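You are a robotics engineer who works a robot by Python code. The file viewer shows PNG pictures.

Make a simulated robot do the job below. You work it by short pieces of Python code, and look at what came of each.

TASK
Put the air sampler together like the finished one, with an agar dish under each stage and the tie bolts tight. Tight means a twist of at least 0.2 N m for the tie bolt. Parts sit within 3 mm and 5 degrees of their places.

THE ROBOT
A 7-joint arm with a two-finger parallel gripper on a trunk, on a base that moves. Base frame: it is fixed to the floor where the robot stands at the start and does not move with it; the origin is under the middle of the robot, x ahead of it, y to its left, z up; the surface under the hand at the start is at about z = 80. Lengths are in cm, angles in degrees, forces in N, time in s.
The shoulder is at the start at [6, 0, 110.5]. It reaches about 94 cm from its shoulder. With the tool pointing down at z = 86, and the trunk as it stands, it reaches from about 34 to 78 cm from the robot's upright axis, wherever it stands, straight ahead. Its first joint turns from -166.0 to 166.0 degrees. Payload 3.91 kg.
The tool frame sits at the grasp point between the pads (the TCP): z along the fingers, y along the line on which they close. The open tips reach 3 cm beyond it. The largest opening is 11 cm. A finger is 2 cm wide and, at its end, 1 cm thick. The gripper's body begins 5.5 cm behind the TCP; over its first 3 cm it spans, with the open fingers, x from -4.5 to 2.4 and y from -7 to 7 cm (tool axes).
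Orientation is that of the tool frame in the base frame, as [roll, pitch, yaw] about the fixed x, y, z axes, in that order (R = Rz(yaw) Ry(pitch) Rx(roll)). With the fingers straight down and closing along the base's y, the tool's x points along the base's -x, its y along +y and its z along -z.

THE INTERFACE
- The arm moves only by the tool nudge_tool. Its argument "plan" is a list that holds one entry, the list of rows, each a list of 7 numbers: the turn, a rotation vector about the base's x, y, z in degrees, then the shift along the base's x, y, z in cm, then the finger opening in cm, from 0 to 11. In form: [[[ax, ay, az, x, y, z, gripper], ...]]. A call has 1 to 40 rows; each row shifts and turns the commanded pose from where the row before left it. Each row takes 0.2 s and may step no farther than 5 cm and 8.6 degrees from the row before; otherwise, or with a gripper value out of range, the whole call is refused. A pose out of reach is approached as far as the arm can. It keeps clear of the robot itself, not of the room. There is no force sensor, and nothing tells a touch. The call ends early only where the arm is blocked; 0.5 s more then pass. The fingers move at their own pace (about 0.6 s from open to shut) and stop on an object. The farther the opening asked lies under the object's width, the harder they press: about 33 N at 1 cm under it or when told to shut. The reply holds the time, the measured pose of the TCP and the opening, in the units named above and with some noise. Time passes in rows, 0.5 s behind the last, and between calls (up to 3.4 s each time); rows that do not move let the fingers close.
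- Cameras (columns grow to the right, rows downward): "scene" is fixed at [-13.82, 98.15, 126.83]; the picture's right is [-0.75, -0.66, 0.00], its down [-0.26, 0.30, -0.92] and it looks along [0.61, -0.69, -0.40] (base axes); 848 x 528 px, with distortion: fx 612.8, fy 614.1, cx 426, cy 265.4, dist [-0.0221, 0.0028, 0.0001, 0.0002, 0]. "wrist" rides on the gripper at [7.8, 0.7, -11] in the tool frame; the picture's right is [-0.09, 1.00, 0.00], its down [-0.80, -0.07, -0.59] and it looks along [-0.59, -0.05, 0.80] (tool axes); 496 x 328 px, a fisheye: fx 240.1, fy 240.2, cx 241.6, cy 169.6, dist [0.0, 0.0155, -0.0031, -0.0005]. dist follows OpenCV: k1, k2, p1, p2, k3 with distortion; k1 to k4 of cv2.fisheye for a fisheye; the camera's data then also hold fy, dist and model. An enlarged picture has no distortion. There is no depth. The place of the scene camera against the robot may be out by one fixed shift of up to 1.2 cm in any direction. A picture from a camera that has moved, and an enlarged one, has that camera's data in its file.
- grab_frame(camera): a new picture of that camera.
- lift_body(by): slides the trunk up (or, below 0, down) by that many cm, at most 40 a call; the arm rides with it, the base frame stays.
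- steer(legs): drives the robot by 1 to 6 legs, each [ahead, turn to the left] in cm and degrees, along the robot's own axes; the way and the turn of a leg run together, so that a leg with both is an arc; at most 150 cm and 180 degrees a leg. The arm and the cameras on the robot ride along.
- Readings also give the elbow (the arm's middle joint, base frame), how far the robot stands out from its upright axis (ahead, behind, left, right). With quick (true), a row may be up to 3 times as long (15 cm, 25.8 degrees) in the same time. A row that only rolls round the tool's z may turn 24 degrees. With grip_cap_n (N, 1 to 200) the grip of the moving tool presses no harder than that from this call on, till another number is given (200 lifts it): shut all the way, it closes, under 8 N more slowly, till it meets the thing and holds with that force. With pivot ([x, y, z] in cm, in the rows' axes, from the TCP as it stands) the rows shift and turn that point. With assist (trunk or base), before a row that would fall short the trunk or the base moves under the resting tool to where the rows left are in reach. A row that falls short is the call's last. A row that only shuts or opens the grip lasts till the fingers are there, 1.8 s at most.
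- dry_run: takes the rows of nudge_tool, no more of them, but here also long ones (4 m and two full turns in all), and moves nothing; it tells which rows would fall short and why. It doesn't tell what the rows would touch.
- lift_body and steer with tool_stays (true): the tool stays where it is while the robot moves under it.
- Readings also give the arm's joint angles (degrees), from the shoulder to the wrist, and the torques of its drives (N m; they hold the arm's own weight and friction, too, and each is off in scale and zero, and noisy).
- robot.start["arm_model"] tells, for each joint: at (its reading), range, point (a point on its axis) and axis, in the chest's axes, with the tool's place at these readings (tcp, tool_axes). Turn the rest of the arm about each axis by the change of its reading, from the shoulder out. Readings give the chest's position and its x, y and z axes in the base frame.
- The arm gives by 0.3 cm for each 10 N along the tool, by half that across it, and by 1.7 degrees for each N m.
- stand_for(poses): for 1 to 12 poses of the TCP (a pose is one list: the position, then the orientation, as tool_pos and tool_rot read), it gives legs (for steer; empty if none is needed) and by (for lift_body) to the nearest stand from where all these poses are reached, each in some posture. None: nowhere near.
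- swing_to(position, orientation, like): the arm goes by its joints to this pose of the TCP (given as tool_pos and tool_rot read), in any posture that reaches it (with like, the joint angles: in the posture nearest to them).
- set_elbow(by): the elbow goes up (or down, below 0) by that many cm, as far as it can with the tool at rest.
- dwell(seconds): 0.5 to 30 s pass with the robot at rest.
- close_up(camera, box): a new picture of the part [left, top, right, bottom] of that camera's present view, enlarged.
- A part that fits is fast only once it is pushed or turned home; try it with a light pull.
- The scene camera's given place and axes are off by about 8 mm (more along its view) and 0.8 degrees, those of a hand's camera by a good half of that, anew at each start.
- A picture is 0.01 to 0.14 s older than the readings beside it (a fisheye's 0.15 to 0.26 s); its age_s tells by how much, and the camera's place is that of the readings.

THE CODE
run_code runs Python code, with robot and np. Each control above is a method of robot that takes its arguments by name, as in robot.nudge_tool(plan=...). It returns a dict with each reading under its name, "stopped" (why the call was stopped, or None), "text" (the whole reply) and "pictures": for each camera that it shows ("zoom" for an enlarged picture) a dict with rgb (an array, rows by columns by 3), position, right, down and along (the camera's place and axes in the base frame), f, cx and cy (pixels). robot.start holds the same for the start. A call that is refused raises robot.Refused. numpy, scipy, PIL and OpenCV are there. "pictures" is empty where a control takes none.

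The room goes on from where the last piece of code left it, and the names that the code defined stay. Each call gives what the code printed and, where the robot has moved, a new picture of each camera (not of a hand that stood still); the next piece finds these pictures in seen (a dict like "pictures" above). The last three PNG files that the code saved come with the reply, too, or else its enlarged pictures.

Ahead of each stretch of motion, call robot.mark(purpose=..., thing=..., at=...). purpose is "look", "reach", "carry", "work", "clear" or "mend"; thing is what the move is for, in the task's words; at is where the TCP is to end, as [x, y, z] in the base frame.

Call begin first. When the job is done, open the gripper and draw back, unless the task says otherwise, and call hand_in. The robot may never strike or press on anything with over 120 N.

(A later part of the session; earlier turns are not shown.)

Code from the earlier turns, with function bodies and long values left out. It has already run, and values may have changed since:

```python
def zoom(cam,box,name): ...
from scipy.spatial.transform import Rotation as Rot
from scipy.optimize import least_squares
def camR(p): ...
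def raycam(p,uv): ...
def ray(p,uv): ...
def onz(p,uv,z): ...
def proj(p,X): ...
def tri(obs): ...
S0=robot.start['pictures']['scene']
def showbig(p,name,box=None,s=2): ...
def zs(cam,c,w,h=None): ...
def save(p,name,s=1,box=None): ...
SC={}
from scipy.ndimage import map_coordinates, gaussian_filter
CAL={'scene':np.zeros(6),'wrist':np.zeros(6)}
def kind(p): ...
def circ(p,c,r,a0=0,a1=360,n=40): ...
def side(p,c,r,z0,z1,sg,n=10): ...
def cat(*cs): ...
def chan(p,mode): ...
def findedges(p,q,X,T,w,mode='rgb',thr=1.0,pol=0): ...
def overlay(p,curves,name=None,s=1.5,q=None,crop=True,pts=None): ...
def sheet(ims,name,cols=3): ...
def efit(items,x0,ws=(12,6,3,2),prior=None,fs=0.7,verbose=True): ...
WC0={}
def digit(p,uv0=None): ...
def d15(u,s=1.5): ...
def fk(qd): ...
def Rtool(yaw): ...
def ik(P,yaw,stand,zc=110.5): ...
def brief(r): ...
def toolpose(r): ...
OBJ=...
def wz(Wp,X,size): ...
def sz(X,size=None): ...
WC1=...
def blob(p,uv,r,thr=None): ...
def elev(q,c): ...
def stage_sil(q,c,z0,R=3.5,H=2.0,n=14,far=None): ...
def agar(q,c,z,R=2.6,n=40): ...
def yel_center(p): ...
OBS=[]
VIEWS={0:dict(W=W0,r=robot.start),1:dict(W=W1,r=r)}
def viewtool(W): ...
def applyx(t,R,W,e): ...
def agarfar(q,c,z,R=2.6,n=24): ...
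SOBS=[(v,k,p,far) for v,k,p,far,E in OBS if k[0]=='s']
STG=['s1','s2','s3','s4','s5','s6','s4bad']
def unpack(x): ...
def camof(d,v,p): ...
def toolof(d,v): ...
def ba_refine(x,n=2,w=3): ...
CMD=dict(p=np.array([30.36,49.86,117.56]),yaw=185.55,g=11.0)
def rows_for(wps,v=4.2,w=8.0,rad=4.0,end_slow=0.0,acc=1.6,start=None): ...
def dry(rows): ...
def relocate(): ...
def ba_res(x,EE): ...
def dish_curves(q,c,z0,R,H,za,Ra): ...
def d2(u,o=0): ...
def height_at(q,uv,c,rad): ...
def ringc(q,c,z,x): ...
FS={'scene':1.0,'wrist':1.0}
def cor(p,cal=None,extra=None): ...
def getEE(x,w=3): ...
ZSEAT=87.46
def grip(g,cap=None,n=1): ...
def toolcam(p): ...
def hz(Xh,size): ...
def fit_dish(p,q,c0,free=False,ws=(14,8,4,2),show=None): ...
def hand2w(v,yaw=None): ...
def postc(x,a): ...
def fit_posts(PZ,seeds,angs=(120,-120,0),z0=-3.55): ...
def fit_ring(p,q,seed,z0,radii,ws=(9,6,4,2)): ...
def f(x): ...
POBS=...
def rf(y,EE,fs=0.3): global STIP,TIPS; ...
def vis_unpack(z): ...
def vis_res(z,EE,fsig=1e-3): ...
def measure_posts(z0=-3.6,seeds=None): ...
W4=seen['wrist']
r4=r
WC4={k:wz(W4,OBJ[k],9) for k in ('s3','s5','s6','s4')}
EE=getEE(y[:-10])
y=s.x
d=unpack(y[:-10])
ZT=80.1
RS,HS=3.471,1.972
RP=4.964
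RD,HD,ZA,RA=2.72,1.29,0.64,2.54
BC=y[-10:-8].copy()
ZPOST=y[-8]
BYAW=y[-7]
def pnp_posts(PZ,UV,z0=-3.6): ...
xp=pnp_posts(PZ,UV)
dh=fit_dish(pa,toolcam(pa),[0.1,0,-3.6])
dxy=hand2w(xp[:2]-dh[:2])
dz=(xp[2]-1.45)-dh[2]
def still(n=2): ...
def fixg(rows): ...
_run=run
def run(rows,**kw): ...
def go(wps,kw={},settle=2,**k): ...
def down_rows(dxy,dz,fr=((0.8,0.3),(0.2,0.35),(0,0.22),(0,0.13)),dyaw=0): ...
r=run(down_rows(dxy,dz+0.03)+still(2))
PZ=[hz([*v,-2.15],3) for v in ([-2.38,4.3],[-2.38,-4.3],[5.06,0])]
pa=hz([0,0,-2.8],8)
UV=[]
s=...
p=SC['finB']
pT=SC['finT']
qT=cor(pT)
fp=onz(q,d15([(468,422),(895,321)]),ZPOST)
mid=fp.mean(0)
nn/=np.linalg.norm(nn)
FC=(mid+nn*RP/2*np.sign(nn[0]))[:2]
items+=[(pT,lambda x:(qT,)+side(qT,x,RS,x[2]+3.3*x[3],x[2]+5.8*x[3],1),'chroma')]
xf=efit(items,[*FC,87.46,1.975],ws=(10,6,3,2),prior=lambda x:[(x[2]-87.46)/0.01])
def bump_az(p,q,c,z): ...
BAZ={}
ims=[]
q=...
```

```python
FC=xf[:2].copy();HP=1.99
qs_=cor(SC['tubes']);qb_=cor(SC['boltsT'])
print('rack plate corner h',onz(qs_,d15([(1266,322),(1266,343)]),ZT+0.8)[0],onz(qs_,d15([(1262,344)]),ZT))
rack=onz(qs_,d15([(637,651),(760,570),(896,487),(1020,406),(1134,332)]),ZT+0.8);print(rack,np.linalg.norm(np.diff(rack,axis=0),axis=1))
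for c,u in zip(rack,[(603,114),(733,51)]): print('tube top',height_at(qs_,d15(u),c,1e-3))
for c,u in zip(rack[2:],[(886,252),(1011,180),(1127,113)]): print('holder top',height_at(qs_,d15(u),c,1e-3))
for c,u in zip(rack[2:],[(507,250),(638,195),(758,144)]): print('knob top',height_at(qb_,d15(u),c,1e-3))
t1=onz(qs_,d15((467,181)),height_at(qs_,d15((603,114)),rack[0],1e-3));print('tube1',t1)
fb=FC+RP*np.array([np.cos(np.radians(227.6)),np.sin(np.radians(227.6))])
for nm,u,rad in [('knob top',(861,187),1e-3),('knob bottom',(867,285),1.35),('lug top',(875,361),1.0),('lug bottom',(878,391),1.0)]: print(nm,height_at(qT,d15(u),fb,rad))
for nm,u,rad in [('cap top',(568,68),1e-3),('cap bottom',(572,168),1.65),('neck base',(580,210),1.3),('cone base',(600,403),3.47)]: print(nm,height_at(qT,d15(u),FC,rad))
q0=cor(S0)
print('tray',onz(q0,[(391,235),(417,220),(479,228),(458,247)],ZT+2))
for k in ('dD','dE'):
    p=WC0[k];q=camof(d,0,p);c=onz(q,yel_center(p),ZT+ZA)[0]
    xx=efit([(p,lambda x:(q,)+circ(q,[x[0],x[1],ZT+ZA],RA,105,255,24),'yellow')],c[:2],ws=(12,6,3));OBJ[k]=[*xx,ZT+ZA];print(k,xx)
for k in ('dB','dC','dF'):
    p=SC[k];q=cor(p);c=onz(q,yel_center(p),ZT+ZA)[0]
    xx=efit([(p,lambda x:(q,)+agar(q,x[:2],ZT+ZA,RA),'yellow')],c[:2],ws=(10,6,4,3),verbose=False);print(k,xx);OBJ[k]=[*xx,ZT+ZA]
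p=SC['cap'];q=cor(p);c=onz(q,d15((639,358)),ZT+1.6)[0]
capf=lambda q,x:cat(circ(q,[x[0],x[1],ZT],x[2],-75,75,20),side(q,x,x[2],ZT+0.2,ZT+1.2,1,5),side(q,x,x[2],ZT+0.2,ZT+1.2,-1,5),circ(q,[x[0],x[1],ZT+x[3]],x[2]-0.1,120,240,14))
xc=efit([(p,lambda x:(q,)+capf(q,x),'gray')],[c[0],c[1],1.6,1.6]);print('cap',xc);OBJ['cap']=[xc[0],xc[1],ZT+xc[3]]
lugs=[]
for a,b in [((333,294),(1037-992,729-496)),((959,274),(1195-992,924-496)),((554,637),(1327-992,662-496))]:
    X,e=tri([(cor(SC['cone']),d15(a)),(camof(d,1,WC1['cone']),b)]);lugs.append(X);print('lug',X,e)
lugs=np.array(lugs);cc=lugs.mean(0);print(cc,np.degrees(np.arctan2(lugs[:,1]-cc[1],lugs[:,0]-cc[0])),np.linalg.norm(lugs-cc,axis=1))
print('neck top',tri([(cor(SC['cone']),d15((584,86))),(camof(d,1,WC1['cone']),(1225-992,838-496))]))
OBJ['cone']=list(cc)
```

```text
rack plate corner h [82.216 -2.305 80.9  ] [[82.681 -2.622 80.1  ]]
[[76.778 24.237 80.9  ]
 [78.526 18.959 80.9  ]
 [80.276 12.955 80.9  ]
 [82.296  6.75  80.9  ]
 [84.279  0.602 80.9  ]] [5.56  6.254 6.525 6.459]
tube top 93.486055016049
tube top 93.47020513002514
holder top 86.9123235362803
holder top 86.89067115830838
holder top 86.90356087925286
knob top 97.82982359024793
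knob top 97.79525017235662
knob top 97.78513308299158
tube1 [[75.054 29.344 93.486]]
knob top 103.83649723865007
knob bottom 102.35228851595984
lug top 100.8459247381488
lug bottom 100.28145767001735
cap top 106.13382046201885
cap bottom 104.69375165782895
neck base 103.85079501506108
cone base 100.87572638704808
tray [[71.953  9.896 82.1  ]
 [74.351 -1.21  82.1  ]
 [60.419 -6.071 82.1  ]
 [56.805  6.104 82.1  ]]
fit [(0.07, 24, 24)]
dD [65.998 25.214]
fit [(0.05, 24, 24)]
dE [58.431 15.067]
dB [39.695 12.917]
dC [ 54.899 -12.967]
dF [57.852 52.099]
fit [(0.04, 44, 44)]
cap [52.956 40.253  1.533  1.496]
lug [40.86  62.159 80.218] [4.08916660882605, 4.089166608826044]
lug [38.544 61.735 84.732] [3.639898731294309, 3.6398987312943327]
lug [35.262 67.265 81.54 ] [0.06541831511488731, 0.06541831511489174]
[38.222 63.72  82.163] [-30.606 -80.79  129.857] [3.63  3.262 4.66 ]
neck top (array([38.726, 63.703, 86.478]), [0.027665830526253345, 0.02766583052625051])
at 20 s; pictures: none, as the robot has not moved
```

```python
lugs=onz(cor(SC['cone']),d15([(333,294),(959,274),(554,637)]),81.52);cc=lugs.mean(0);print(cc,np.degrees(np.arctan2(lugs[:,1]-cc[1],lugs[:,0]-cc[0])),np.linalg.norm(lugs-cc,axis=1));OBJ['cone']=list(cc)
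RACK={'t1':t1[0][:2],'t2':rack[0][:2],'t3':rack[1][:2],'b1':rack[2][:2],'b2':rack[3][:2],'b3':rack[4][:2]}
def postw(i,c=None,a0=None):
    a=np.radians((BYAW if a0 is None else a0)+120*i);return (BC if c is None else c)+RP*np.array([np.cos(a),np.sin(a)])
OB={}
def cyl(n,c,r,z1,z0=80): OB[n]=('c',np.array(c[:2],float),r,z0,z1)
def box(n,c,yaw,hx,hy,z1): OB[n]=('b',np.array(c[:2],float),yaw,hx,hy,z1)
box('finbox',FC,18,8.2,8.2,86);cyl('fin',FC,3.5,102);cyl('fincap',FC,2.2,106.2)
for i in range(3): cyl('finb%d'%i,postw(i,FC,107.6),1.4,103.9);cyl('post%d'%i,postw(i),0.95,89.1)
box('box',BC,18,8,8,86);cyl('plate',BC,6.2,86.7);cyl('stack',BC,3.5,87.9)
for k,c in RACK.items(): cyl(k,c,0.62 if k[0]=='t' else 1.35,93.5 if k[0]=='t' else 97.8)
box('tray',[65.9,2.2],18,7.6,6.2,82.1)
for k in STG: cyl(k,OBJ[k],3.5,82.5)
for k in ('dB','dC','dD','dE','dF'): cyl(k,OBJ[k],2.75,81.4)
cyl('cap',OBJ['cap'],1.55,81.6);cyl('cone',cc,1.3,86.5);cyl('cone2',cc,6,82.5)
def gridbox(x0,x1,y0,y1,z0,z1,s=0.5):
    g=[np.linspace(a,b,max(int(np.ceil((b-a)/s))+1,2)) for a,b in ((x0,x1),(y0,y1),(z0,z1))]
    P=np.stack(np.meshgrid(*g,indexing='ij'),-1).reshape(-1,3)
    on=(P[:,0]==x0)|(P[:,0]==x1)|(P[:,1]==y0)|(P[:,1]==y1)|(P[:,2]==z0)
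    return P[on]
BODY=np.r_[gridbox(-2.4,4.5,-7,7,5.5,11,1),gridbox(-4.5,4.5,-4.5,4.5,11,22,1.5),gridbox(-12,-5,-2.5,3.8,9.5,16,1)]
def handpts(g,held=None):
    F=np.r_[gridbox(-1,1,0,1,-3,-0.8),gridbox(-1.05,1.05,0,1.7,-0.8,4.3,0.8),gridbox(-1.3,1.3,0,2.2,4.3,6.5,1)]+[0,g/2,0]
    P=np.r_[F,F*[1,-1,1],BODY]
    if held:
        a=np.linspace(0,2*np.pi,24,endpoint=False)
        for rr,z0,z1 in held:
            for z in np.linspace(z0,z1,max(2,int((z1-z0))+1)): P=np.r_[P,np.c_[rr*np.cos(a),rr*np.sin(a),np.full(24,z)]]
    return P
def sdist(o,P):
    if o[0]=='c':
        dr=np.linalg.norm(P[:,:2]-o[1],axis=1)-o[2];dz=np.maximum(P[:,2]-o[4],o[3]-P[:,2])
    else:
        a=np.radians(o[2]);L=(P[:,:2]-o[1])@np.array([[np.cos(a),-np.sin(a)],[np.sin(a),np.cos(a)]])
        e=np.abs(L)-[o[3],o[4]];dr=np.linalg.norm(np.maximum(e,0),axis=1)+np.minimum(e.max(1),0);dz=P[:,2]-o[5]
    return np.where((dr<0)&(dz<0),np.maximum(dr,dz),np.hypot(np.maximum(dr,0),np.maximum(dz,0)))
def check(rows,gap=None,held=None,skip=(),lim=3.0,start=None):
    st=start or CMD;p=st['p'].copy();yaw=st['yaw'];g=st['g'];best={}
    for i,a in enumerate(fixg(rows)):
        for f in (0.34,0.67,1.0):
            pp=p+f*np.array(a[3:6]);yy=np.radians(yaw+f*a[2]-180);gg=gap if gap is not None else max(a[6],0)
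            P=handpts(gg,held)@np.array([[np.cos(yy),np.sin(yy),0],[-np.sin(yy),np.cos(yy),0],[0,0,1]])+pp
            for n,o in OB.items():
                if n in skip or np.linalg.norm(o[1]-pp[:2])>28: continue
                m=sdist(o,P).min()
                if m<best.get(n,(lim,))[0]: best[n]=(round(float(m),2),i)
        p=p+np.array(a[3:6]);yaw+=a[2]
    print('clearance',dict(sorted(best.items(),key=lambda t:t[1][0])))
def st_with(g): return dict(p=CMD['p'].copy(),yaw=CMD['yaw'],g=g)
c=OBJ['s6'];p0=CMD['p']
rows=rows_for([(p0[0],p0[1],95.5,197.8,7),(51.5,c[1]-8,94,200,8.8),(c[0],c[1],92,201,8.8),(c[0],c[1],87,201,8.8)],start=st_with(6.6),rad=[2.5,5,3])
check(rows);dry(rows)
```

```text
[38.802 63.675 81.52 ] [  13.9   -106.157  133.76 ] [4.976 4.987 4.977]
clearance {'post2': (0.61, 0), 'post1': (0.63, 0), 'stack': (0.67, 0), 's6': (1.75, 15), 'plate': (1.87, 0), 'box': (2.57, 0), 's5': (2.81, 15)}
every row is in reach
at 20 s; pictures: scene, wrist
```

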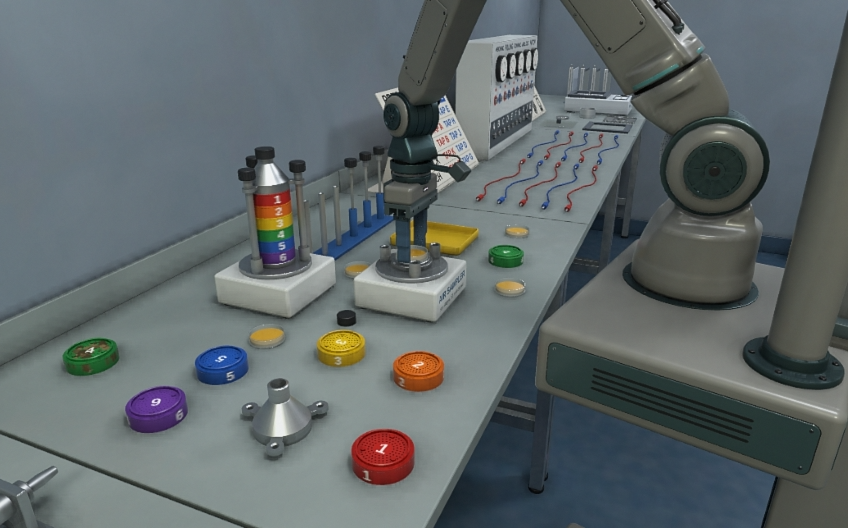

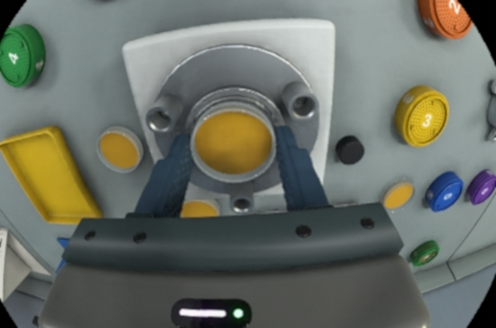

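```python
robot.mark(purpose='clear',thing='agar dish',at=[p0[0],p0[1],95])
r=grip(6.6)
robot.mark(purpose='reach',thing='stage 6',at=[c[0],c[1],83.6])
rows=rows_for([(p0[0],p0[1],95.5,197.8,7),(51.5,c[1]-8,94,200,8.8),(c[0],c[1],91,201,8.8),(c[0],c[1],83.65,201,8.8)],rad=[2.5,5,3],end_slow=0.5)
check(rows);r=run(rows+still(2))
def stage_curves(q,x): return cat(circ(q,[x[0],x[1],x[2]],RS,-60,60,25),circ(q,[x[0],x[1],x[2]+HS],RS,125,235,23))
def fit_stage(p,q,c0,show=None,fixz=False):
    x=efit([(p,lambda x:(q,)+stage_curves(q,[x[0],x[1],c0[2]]),'chroma')],c0[:2],ws=(24,12,6),verbose=False)
    x=efit([(p,lambda x:(q,)+stage_curves(q,x),'chroma')],[x[0],x[1],c0[2]],ws=(8,4,2),prior=(lambda x:[(x[2]-c0[2])/0.01]) if fixz else None)
    if show: overlay(p,[stage_curves(q,x)],show,s=1.5,q=q)
    return x
pa=hz([0,0,-2.5],9);print(fit_stage(pa,toolcam(pa),[0,0,-3.55],'a.png'))
save(sz([BC[0],BC[1],88.5]),'b.png',1.5)
```

```text
stopped None t 21.0 pos [50.71, 26.89, 91.32] rot [179.7, 0.0, -162.2] gap 6.59 q [-15.9, 33.7, -17.3, 118.5, 19.5, 30.6, -27.8] tau [0.04, -17.48, -1.42, -5.3, 0.03, 0.07, -0.05] chest [1.26, 20.69, 110.36] base [1.23, 20.17, 5.7]
  cmd [50.72  27.073 91.292] 197.8 meas-cmd [-0.01  -0.183  0.028] 0.0 rows 1
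clearance {'post2': (0.61, 0), 'post1': (0.63, 0), 'stack': (0.69, 0), 's6': (0.9, 14), 's5': (1.71, 16), 'plate': (1.89, 0), 'box': (2.59, 0)}
stopped None t 25.0 pos [52.4, 72.39, 83.38] rot [180.0, -0.1, -159.2] gap 8.8 q [-49.6, 70.6, -15.7, 53.6, 17.6, 57.8, 19.4] tau [-0.01, -28.25, -1.85, -7.32, 0.09, -0.03, -0.02] chest [1.24, 20.71, 110.37] base [1.22, 20.17, 5.7]
  cmd [52.509 72.417 83.65 ] 201.0 meas-cmd [-0.109 -0.027 -0.27 ] -0.2 rows 19
fit [(0.18, 48, 48)]
[-0.134  0.464 -3.481]
at 25 s; pictures: scene, wrist, a.png, b.png
```

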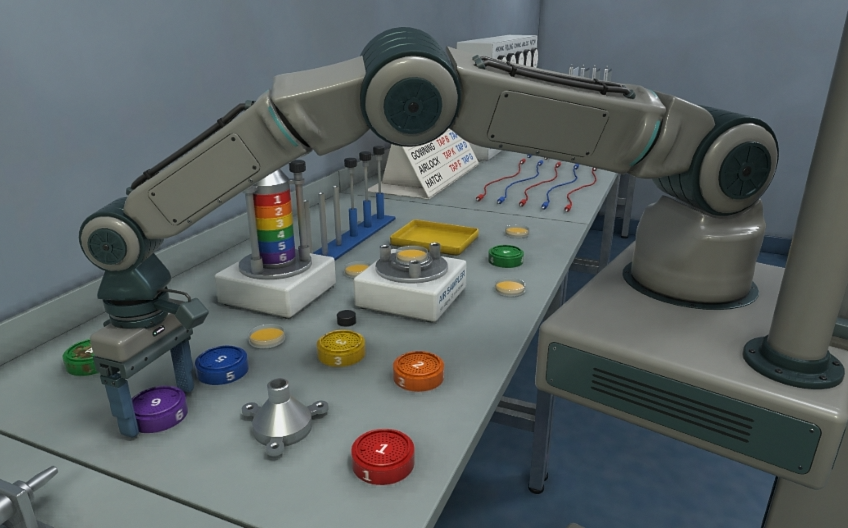

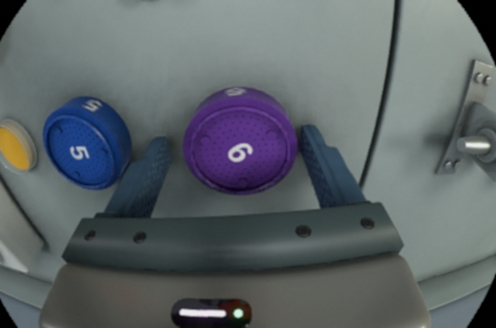

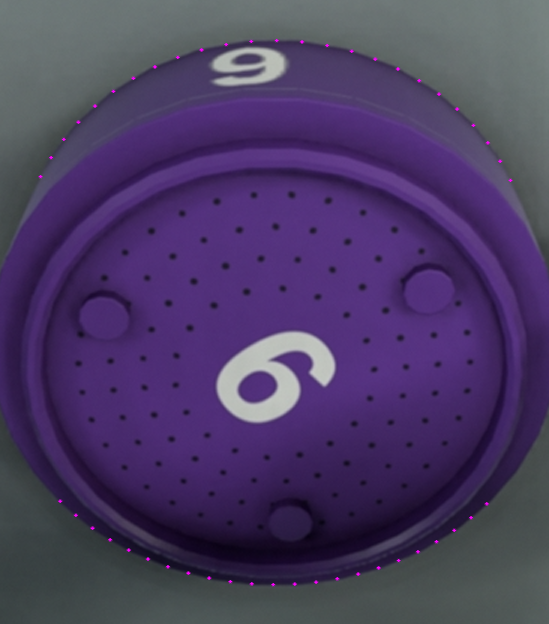

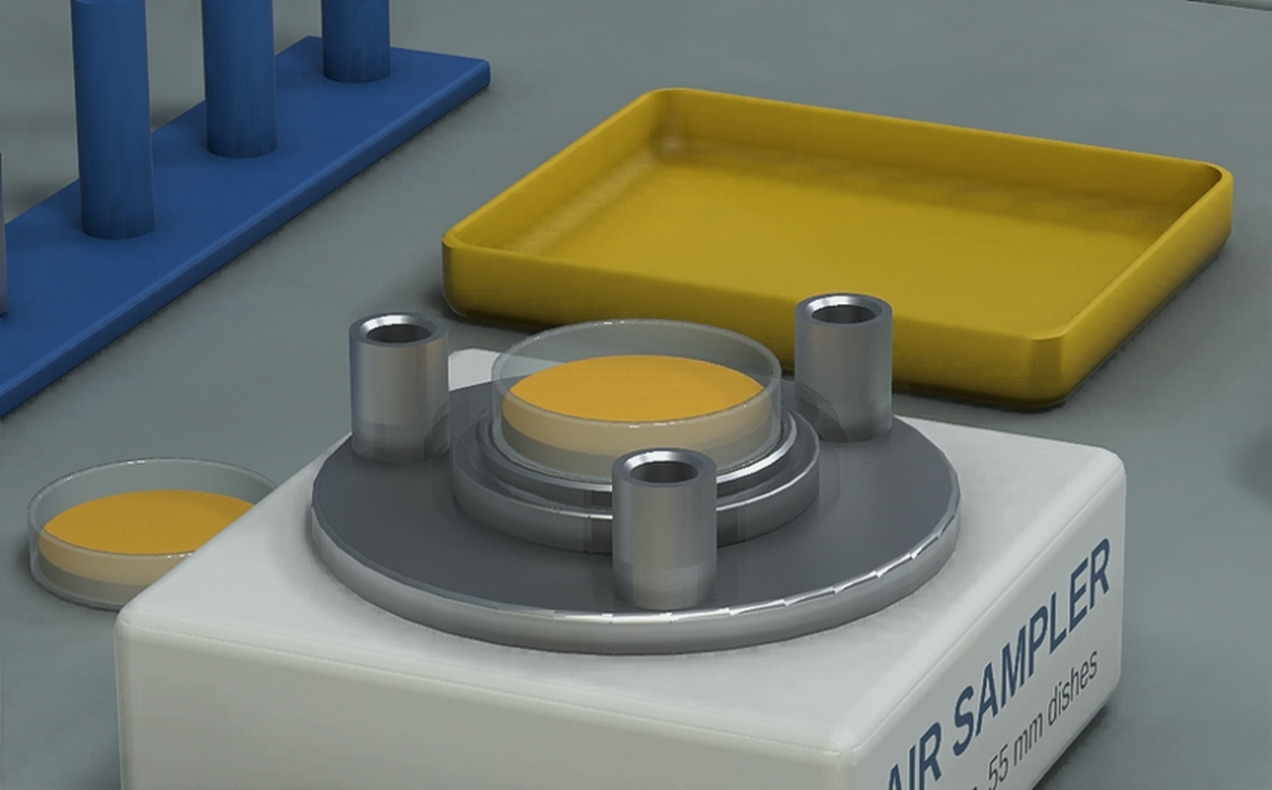

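```python
def close_on(off,g_mid,cap,dz=0.0):
    w=hand2w(off)
    return run([[0,0,0,float(w[0]),float(w[1]),float(dz),g_mid],[0,0,0,0,0,0,0]],grip_cap_n=cap)
r=close_on([-0.1,0.45],7.8,20)
pa=hz([0,0,-2.5],9);sh=fit_stage(pa,toolcam(pa),[0,0,-3.5],'a.png');print(sh)
```

```text
stopped None t 26.0 pos [52.42, 72.72, 83.43] rot [-179.9, -0.2, -159.2] gap 6.94 q [-49.8, 71.1, -15.7, 52.7, 17.5, 58.2, 20.0] tau [-0.04, -27.89, -1.56, -7.43, 0.04, 0.11, -0.02] chest [1.25, 20.71, 110.37] base [1.23, 20.17, 5.7]
  cmd [52.254 72.801 83.65 ] 201.0 meas-cmd [ 0.166 -0.081 -0.22 ] -0.2 rows 2
fit [(0.2, 48, 48)]
[-0.042  0.012 -3.456]
at 26 s; pictures: scene, wrist, a.png
```

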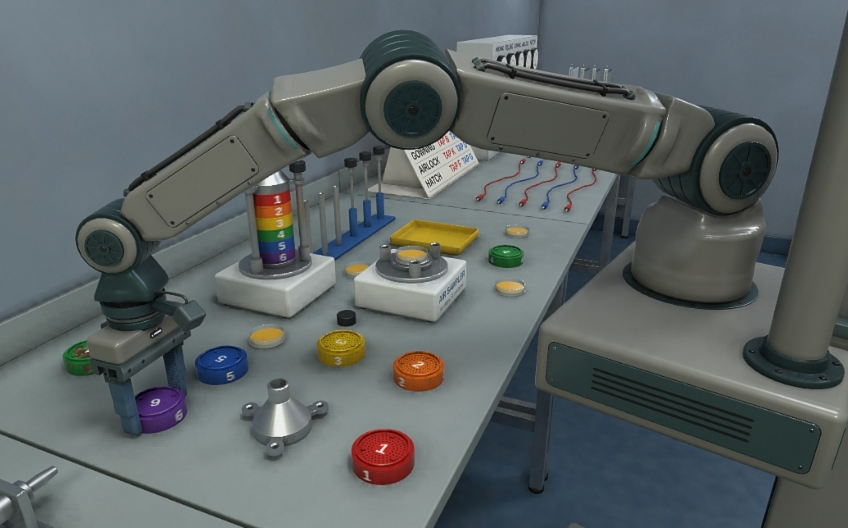

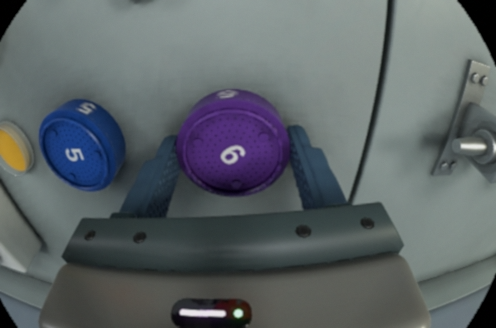

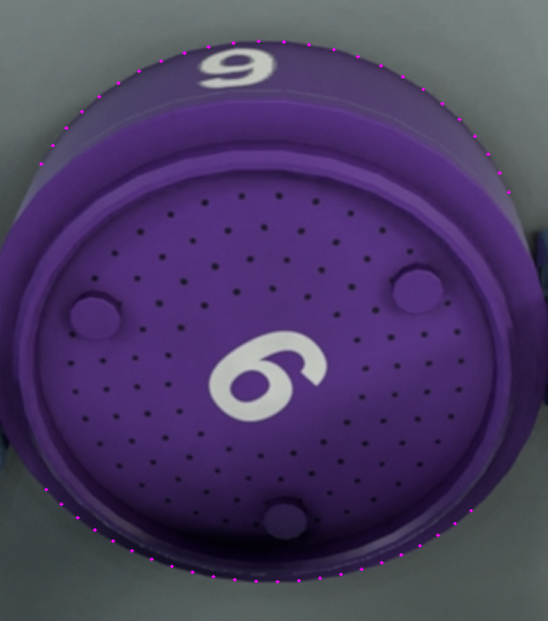

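```python
BCMD=np.array([50.73,27.12]);YP=197.8
tx=BCMD-hand2w(sh[:2],YP);p0=CMD['p'];del OB['s6'];cyl('stack',BC,3.5,89.0)
robot.mark(purpose='carry',thing='stage 6',at=[tx[0],tx[1],90.9])
rows=rows_for([(p0[0],p0[1]-1,91.5,201,0),(tx[0],tx[1]+10,95,YP,0),(tx[0],tx[1],95,YP,0),(tx[0],tx[1],93.0,YP,0)],rad=[4,5,1.5],acc=1.3)
check(rows,gap=7,held=[(3.5,-3.5,-1.2)]);r=run(rows+still(2))
def auto_ring(p,q,c0,radii,z0,span=0.6,step=0.04):
    "coarse search for concentric circles, then an edge fit"
    A=chan(p,'gray')[...,0];gy,gx=np.gradient(A);best=(-1,)
    Xs=[circ(q,[c0[0],c0[1],z0],rr,0,350,36) for rr in radii];X,T=cat(*Xs)
    uv=proj(q,X);t=proj(q,X+0.01*T)-uv;t/=np.linalg.norm(t,axis=1)[:,None]
    for dx in np.arange(-span,span+1e-6,step):
        for dy in np.arange(-span,span+1e-6,step):
            uv=proj(q,X+[dx,dy,0]).T[::-1]
            g=np.abs(map_coordinates(gx,uv,order=1)*t[:,1]-map_coordinates(gy,uv,order=1)*t[:,0])
            sc=np.sqrt(g.clip(0,6)).mean()
            if sc>best[0]: best=(sc,dx,dy)
    s=proj(q,[c0[0]+best[1],c0[1]+best[2],z0])[0]
    return fit_ring(p,q,s,z0,radii,ws=(7,4,2))
def posts_in_hand(z0,idx=(120,-120,0),c=(0,0),show='c.png',yaw=None):
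    yw=BYAW-((CMD['yaw'] if yaw is None else yaw)-180);PZ=[];UV=[];ims=[]
    for a in idx:
        X=postc([c[0],c[1],z0,yw],a);p=hz(X,3.2);q=toolcam(p)
        xx,uv=auto_ring(p,q,X,[0.925,0.725],z0,step=0.03);PZ.append(q);UV.append(uv)
        ims.append(overlay(p,[circ(q,[xx[0],xx[1],z0],rr,0,350,36) for rr in xx[2:]],q=q,s=1))
    f=lambda x: np.r_[np.concatenate([proj(q,postc(x,a))[0]-uv for q,a,uv in zip(PZ,idx,UV)]),(x[3]-yw)/1.0]
    s=least_squares(f,[c[0],c[1],z0,yw]);print('posts',s.x,'res',s.fun)
    if show: sheet(ims,show)
    return s.x
pa=hz([0,0,-2.5],9);sh=fit_stage(pa,toolcam(pa),sh);print(sh)
xp=posts_in_hand(ZPOST-93.0,idx=(120,-120))
save(hz([-0.5,0,-4],14),'a.png',1.6);save(sz([BC[0],BC[1],89.5]),'b.png',1.5)
```

```text
clearance {'stack': (0.5, 15), 'post0': (0.54, 15), 'post1': (0.64, 15), 'post2': (0.8, 15), 'plate': (2.8, 15)}
stopped None t 29.8 pos [50.77, 27.19, 92.87] rot [-179.9, -0.3, -162.1] gap 6.93 q [-17.7, 31.9, -19.0, 118.1, 18.0, 32.9, -26.2] tau [0.58, -17.21, -1.49, -6.01, 0.13, 0.0, -0.04] chest [1.24, 20.69, 110.38] base [1.23, 20.17, 5.7]
  cmd [50.774 27.122 93.   ] 197.8 meas-cmd [-0.004  0.068 -0.13 ] 0.1 rows 18
fit [(0.22, 48, 48)]
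[-0.051  0.014 -3.46 ]
fit [(0.15, 32, 36), (0.1, 36, 36)]
fit [(0.13, 35, 36), (0.09, 35, 36)]
posts [-0.13  -0.015 -3.917  0.087] res [ 0.     0.003 -0.    -0.003  0.049]
at 30 s; pictures: scene, wrist, c.png, a.png, b.png
```

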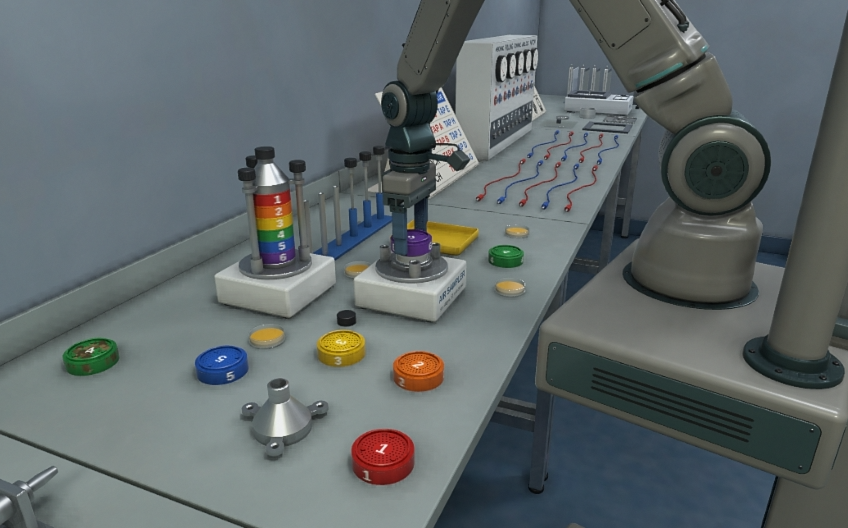

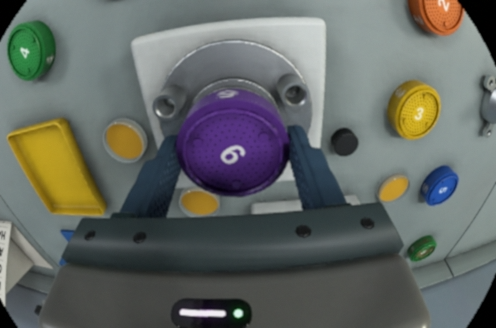

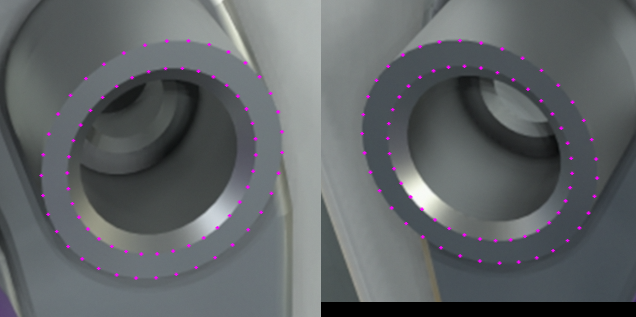

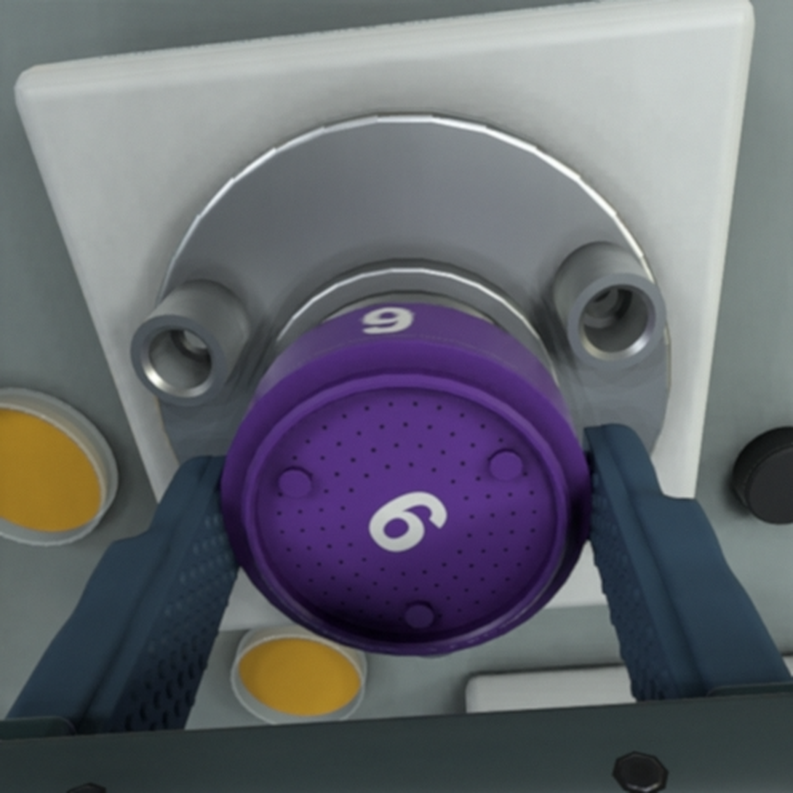

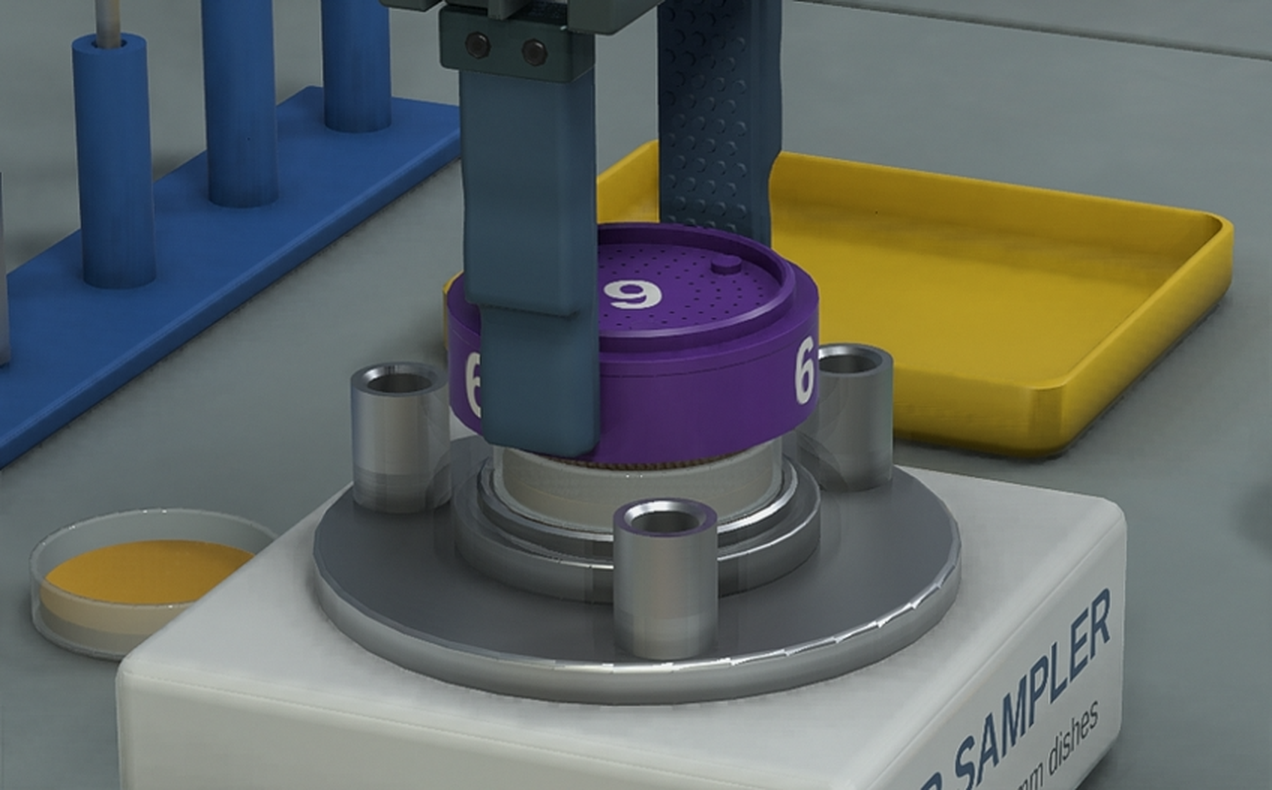

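```python
dxy=hand2w(xp[:2]-sh[:2]);dz=(xp[2]-(ZPOST-ZSEAT))-sh[2];print(dxy,dz)
FR5=((0.8,0.25),(0.2,0.33),(0,0.2),(0,0.12),(0,0.10))
r=run(down_rows(dxy,dz-0.15,FR5)+still(2))
pa=hz([0,0,-2.5],9);sh2=fit_stage(pa,toolcam(pa),sh);print(sh2)
xp=posts_in_hand(sh2[2]+1.65,idx=(120,-120));print('gap to seat',sh2[2]-(xp[2]-(ZPOST-ZSEAT)))
save(sz([BC[0],BC[1],89.5]),'b.png',1.5)
```

```text
[-0.067 -0.051] -2.101785446579685
stopped None t 31.5 pos [50.57, 27.0, 90.92] rot [180.0, -0.2, -162.1] gap 6.93 q [-16.2, 34.3, -17.3, 118.4, 19.3, 30.1, -27.4] tau [-1.1, -14.67, -0.73, -3.38, 0.06, 0.11, 0.05] chest [1.23, 20.68, 110.39] base [1.23, 20.17, 5.7]
  cmd [50.707 27.071 90.748] 197.8 meas-cmd [-0.137 -0.071  0.172] 0.1 rows 7
fit [(0.23, 47, 48)]
[-0.045  0.016 -3.452]
fit [(0.12, 35, 36), (0.06, 36, 36)]
fit [(0.12, 35, 36), (0.12, 35, 36)]
posts [-0.025  0.026 -1.846  0.126] res [ 0.     0.004 -0.    -0.004  0.088]
gap to seat 0.03813759060312938
at 32 s; pictures: scene, wrist, c.png, b.png
```

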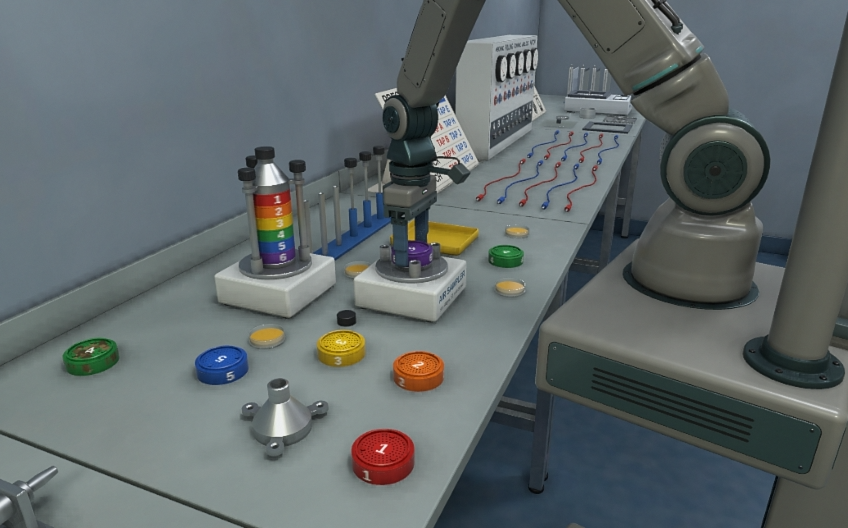

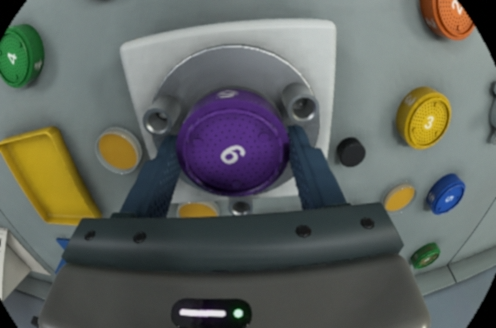

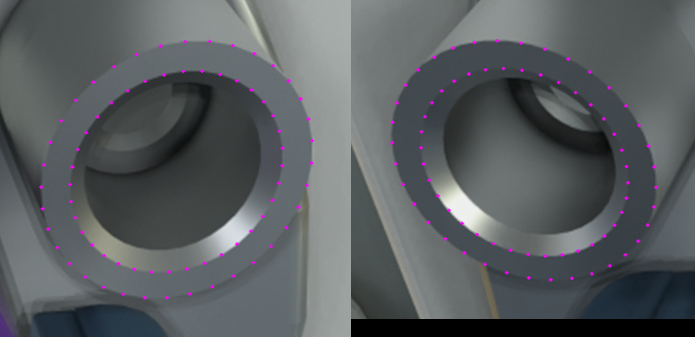

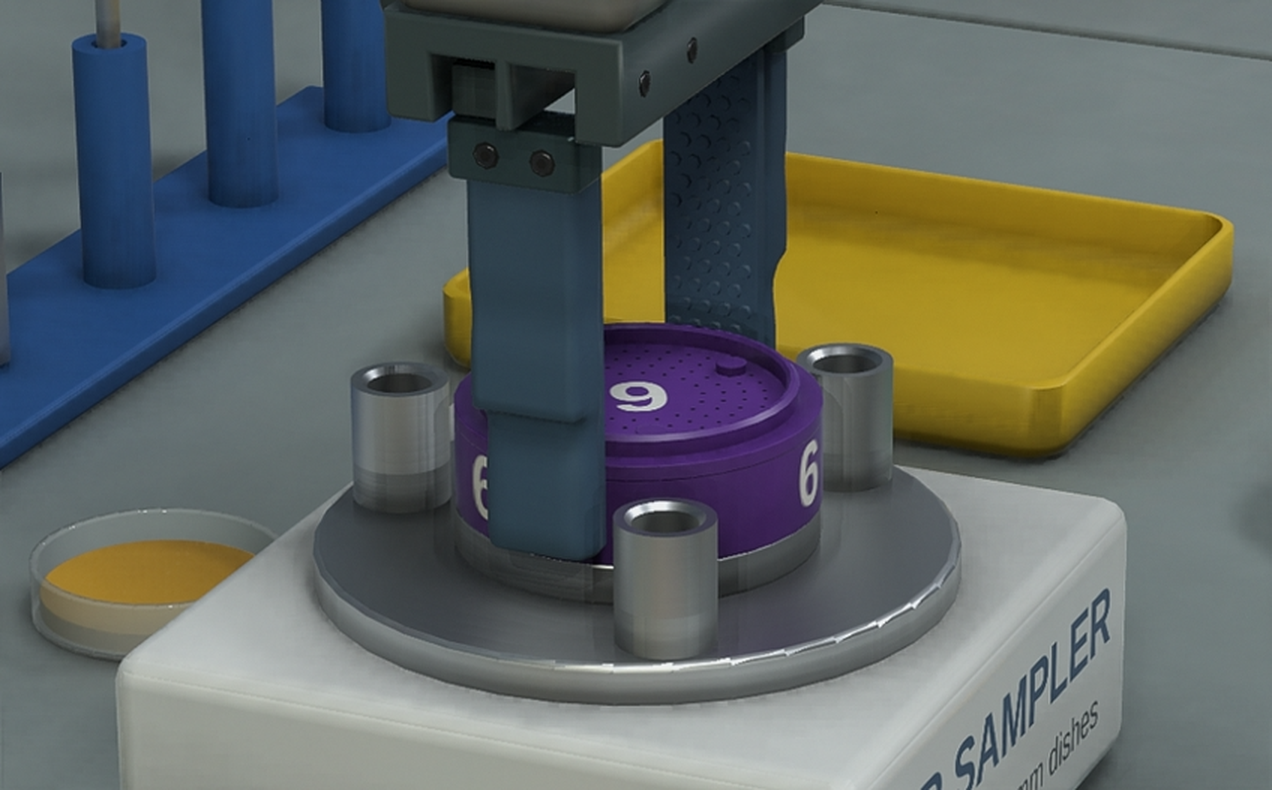

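```python
NST=1;cyl('stack',BC,3.5,ZSEAT+NST*HP+0.4)
def release(g,thing,up=4):
    p0=CMD['p'];robot.mark(purpose='clear',thing=thing,at=[p0[0],p0[1],p0[2]+up]);return grip(g)
c=OBJ['dD'];p0=CMD['p'].copy()
wps=[(p0[0],p0[1],95.5,YP,8.2),(c[0],c[1],95.5,YP,7.4),(c[0],c[1],83.7,YP,7.4)]
rows=rows_for(wps,start=st_with(8.2),rad=[2.5,5],end_slow=0.5);check(rows);dry(rows)
```

```text
clearance {'stack': (0.51, 0), 'post1': (0.61, 0), 'post2': (0.61, 0), 'finbox': (0.61, 7), 'dD': (0.95, 9), 'plate': (1.31, 0), 'box': (2.01, 0), 'finb1': (2.68, 5)}
every row is in reach
at 32 s; pictures: scene, wrist
```

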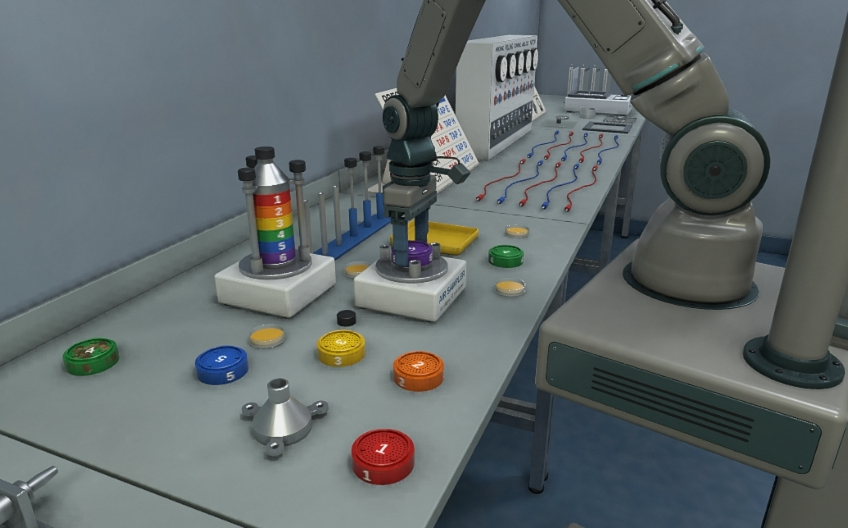

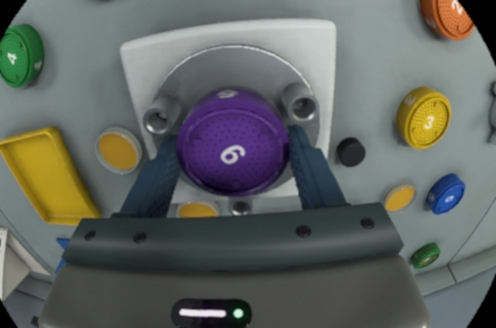

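```python
zb=tri([(cor(SC['base']),d15((858,607))),(camof(d,0,WC0['base']),d2((858,0)))]) 
for z in (85.8,):
    a=onz(cor(SC['base']),d15([(125,475),(858,607),(1130,318),(462,207)]),z);print('base box',a,a.mean(0))
    b=onz(cor(SC['finB']),d15([(96,582),(748,714),(1168,427)]),z);print('fin box',b,(b[0]+b[2])/2,np.linalg.norm(np.diff(b,axis=0),axis=1),np.degrees(np.arctan2(*(b[0]-b[1])[1::-1])))
```

```text
base box [[55.006 36.368 85.8  ]
 [41.247 31.87  85.8  ]
 [45.628 18.269 85.8  ]
 [59.657 22.532 85.8  ]] [50.385 27.26  85.8  ]
fin box [[73.405 50.733 85.8  ]
 [59.601 46.374 85.8  ]
 [64.109 32.582 85.8  ]] [68.757 41.658 85.8  ] [14.476 14.51 ] 17.524141452362855
at 32 s; pictures: none, as the robot has not moved
```

```python
box('finbox',FC,17.7,7.5,7.5,85.7);box('box',BC,17.8,7.5,7.5,85.7)
r=release(8.2,'stage 6')
robot.mark(purpose='reach',thing='agar dish',at=[c[0],c[1],83.6])
wps=[(p0[0],p0[1],95.5,YP,8.2),(c[0],c[1],95.5,YP,7.0),(c[0],c[1],83.75,YP,7.0)]
rows=rows_for(wps,rad=[2.5,5],end_slow=0.5);check(rows);r=run(rows+still(2))
pa=hz([0,0,-2.8],7.5);dh=fit_dish(pa,toolcam(pa),[0,0,-3.55],show='a.png');print(dh)
save(sz([BC[0],BC[1],89.5]),'b.png',1.5)
```

```text
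stopped None t 32.1 pos [50.7, 27.01, 90.44] rot [180.0, -0.2, -162.1] gap 8.22 q [-16.0, 34.5, -17.1, 118.5, 19.4, 29.8, -27.5] tau [-0.46, -18.17, -1.82, -4.78, -0.01, -0.02, -0.01] chest [1.24, 20.69, 110.37] base [1.23, 20.17, 5.7]
  cmd [50.707 27.071 90.748] 197.8 meas-cmd [-0.007 -0.061 -0.308] 0.1 rows 1
clearance {'stack': (0.51, 0), 'post1': (0.61, 0), 'post2': (0.61, 0), 'dD': (0.75, 10), 'plate': (1.31, 0), 'finbox': (1.55, 8), 'box': (2.31, 0), 'finb1': (2.68, 5)}
stopped None t 34.8 pos [65.97, 25.28, 83.67] rot [-179.9, -0.2, -162.1] gap 6.99 q [-8.5, 57.1, -15.9, 84.2, 19.9, 41.5, -27.8] tau [0.02, -24.92, -2.25, -5.93, 0.05, 0.05, -0.07] chest [1.24, 20.69, 110.37] base [1.23, 20.17, 5.7]
  cmd [65.998 25.214 83.75 ] 197.8 meas-cmd [-0.028  0.066 -0.08 ] 0.1 rows 13
fit [(0.5, 22, 24), (0.59, 19, 24), (0.35, 22, 24)]
[ 0.164  0.142 -3.735]
at 35 s; pictures: scene, wrist, a.png, b.png
```

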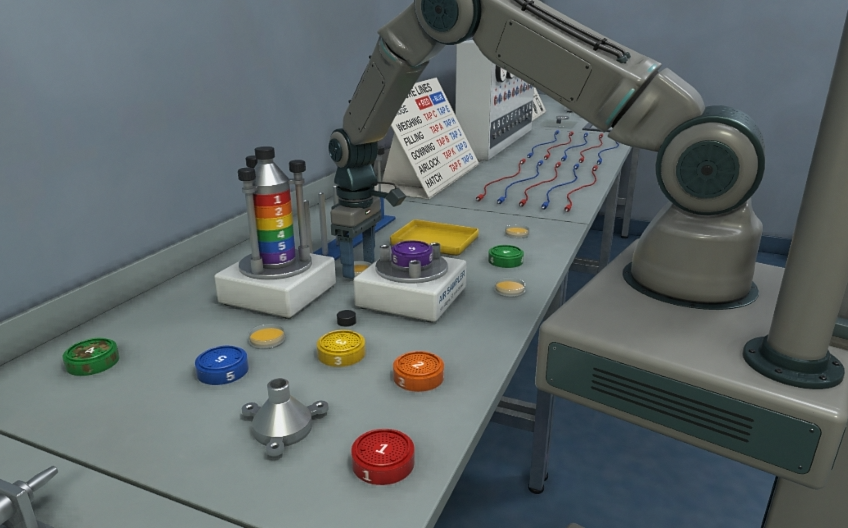

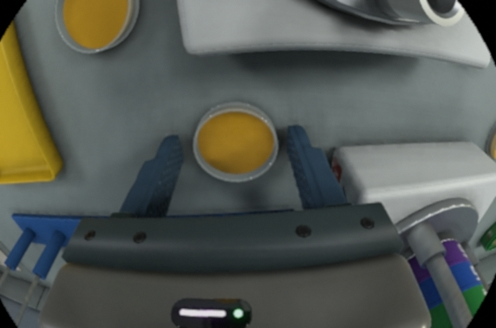

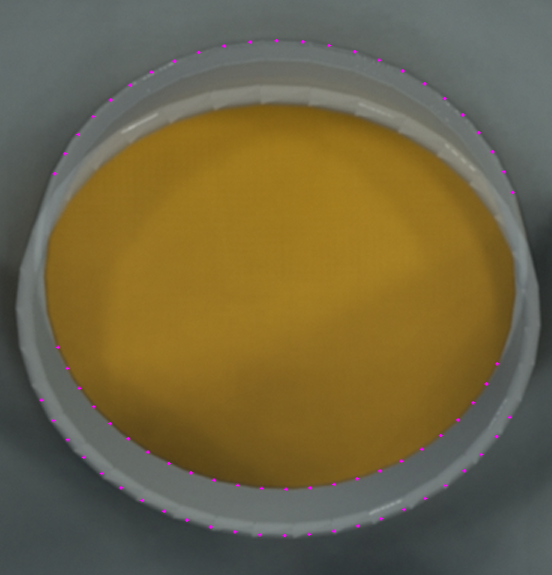

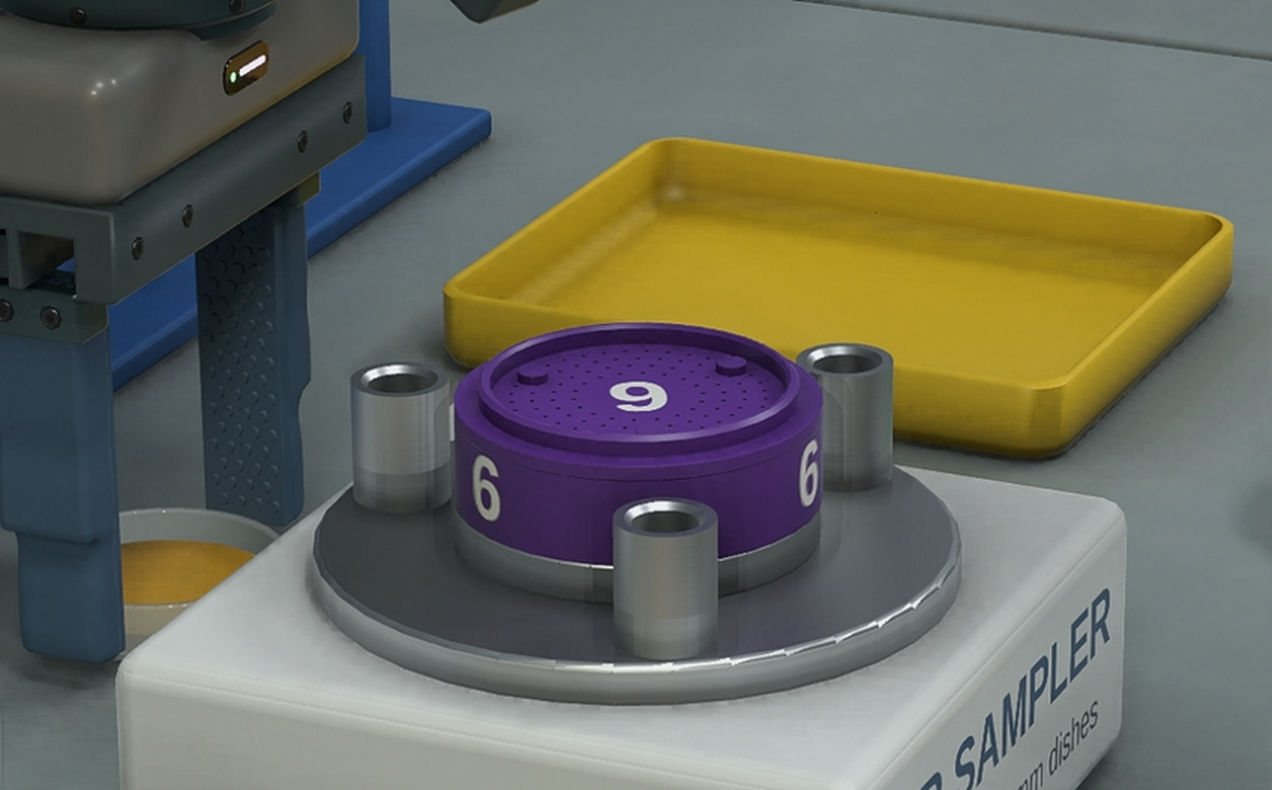

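```python
psw=zs('wrist',(335,170),70);save(psw,'b.png',1.5)
r=close_on([0.12,0.14],6.2,12,dz=-0.17)
pa=hz([0,0,-2.8],7.5);dh=fit_dish(pa,toolcam(pa),[0,0,-3.55],show='a.png');print(dh)
```

```text
stopped None t 36.6 pos [66.03, 25.49, 83.44] rot [-179.9, -0.2, -162.1] gap 5.43 q [-8.6, 57.3, -15.8, 84.1, 19.9, 41.4, -27.6] tau [0.7, -25.1, -2.18, -6.08, 0.14, 0.02, -0.06] chest [1.26, 20.69, 110.37] base [1.23, 20.17, 5.7]
  cmd [66.069 25.384 83.58 ] 197.8 meas-cmd [-0.039  0.106 -0.14 ] 0.1 rows 2
fit [(0.36, 23, 24), (0.51, 18, 24), (0.45, 23, 24)]
[ 0.048  0.016 -3.586]
at 37 s; pictures: scene, wrist, b.png, a.png
```

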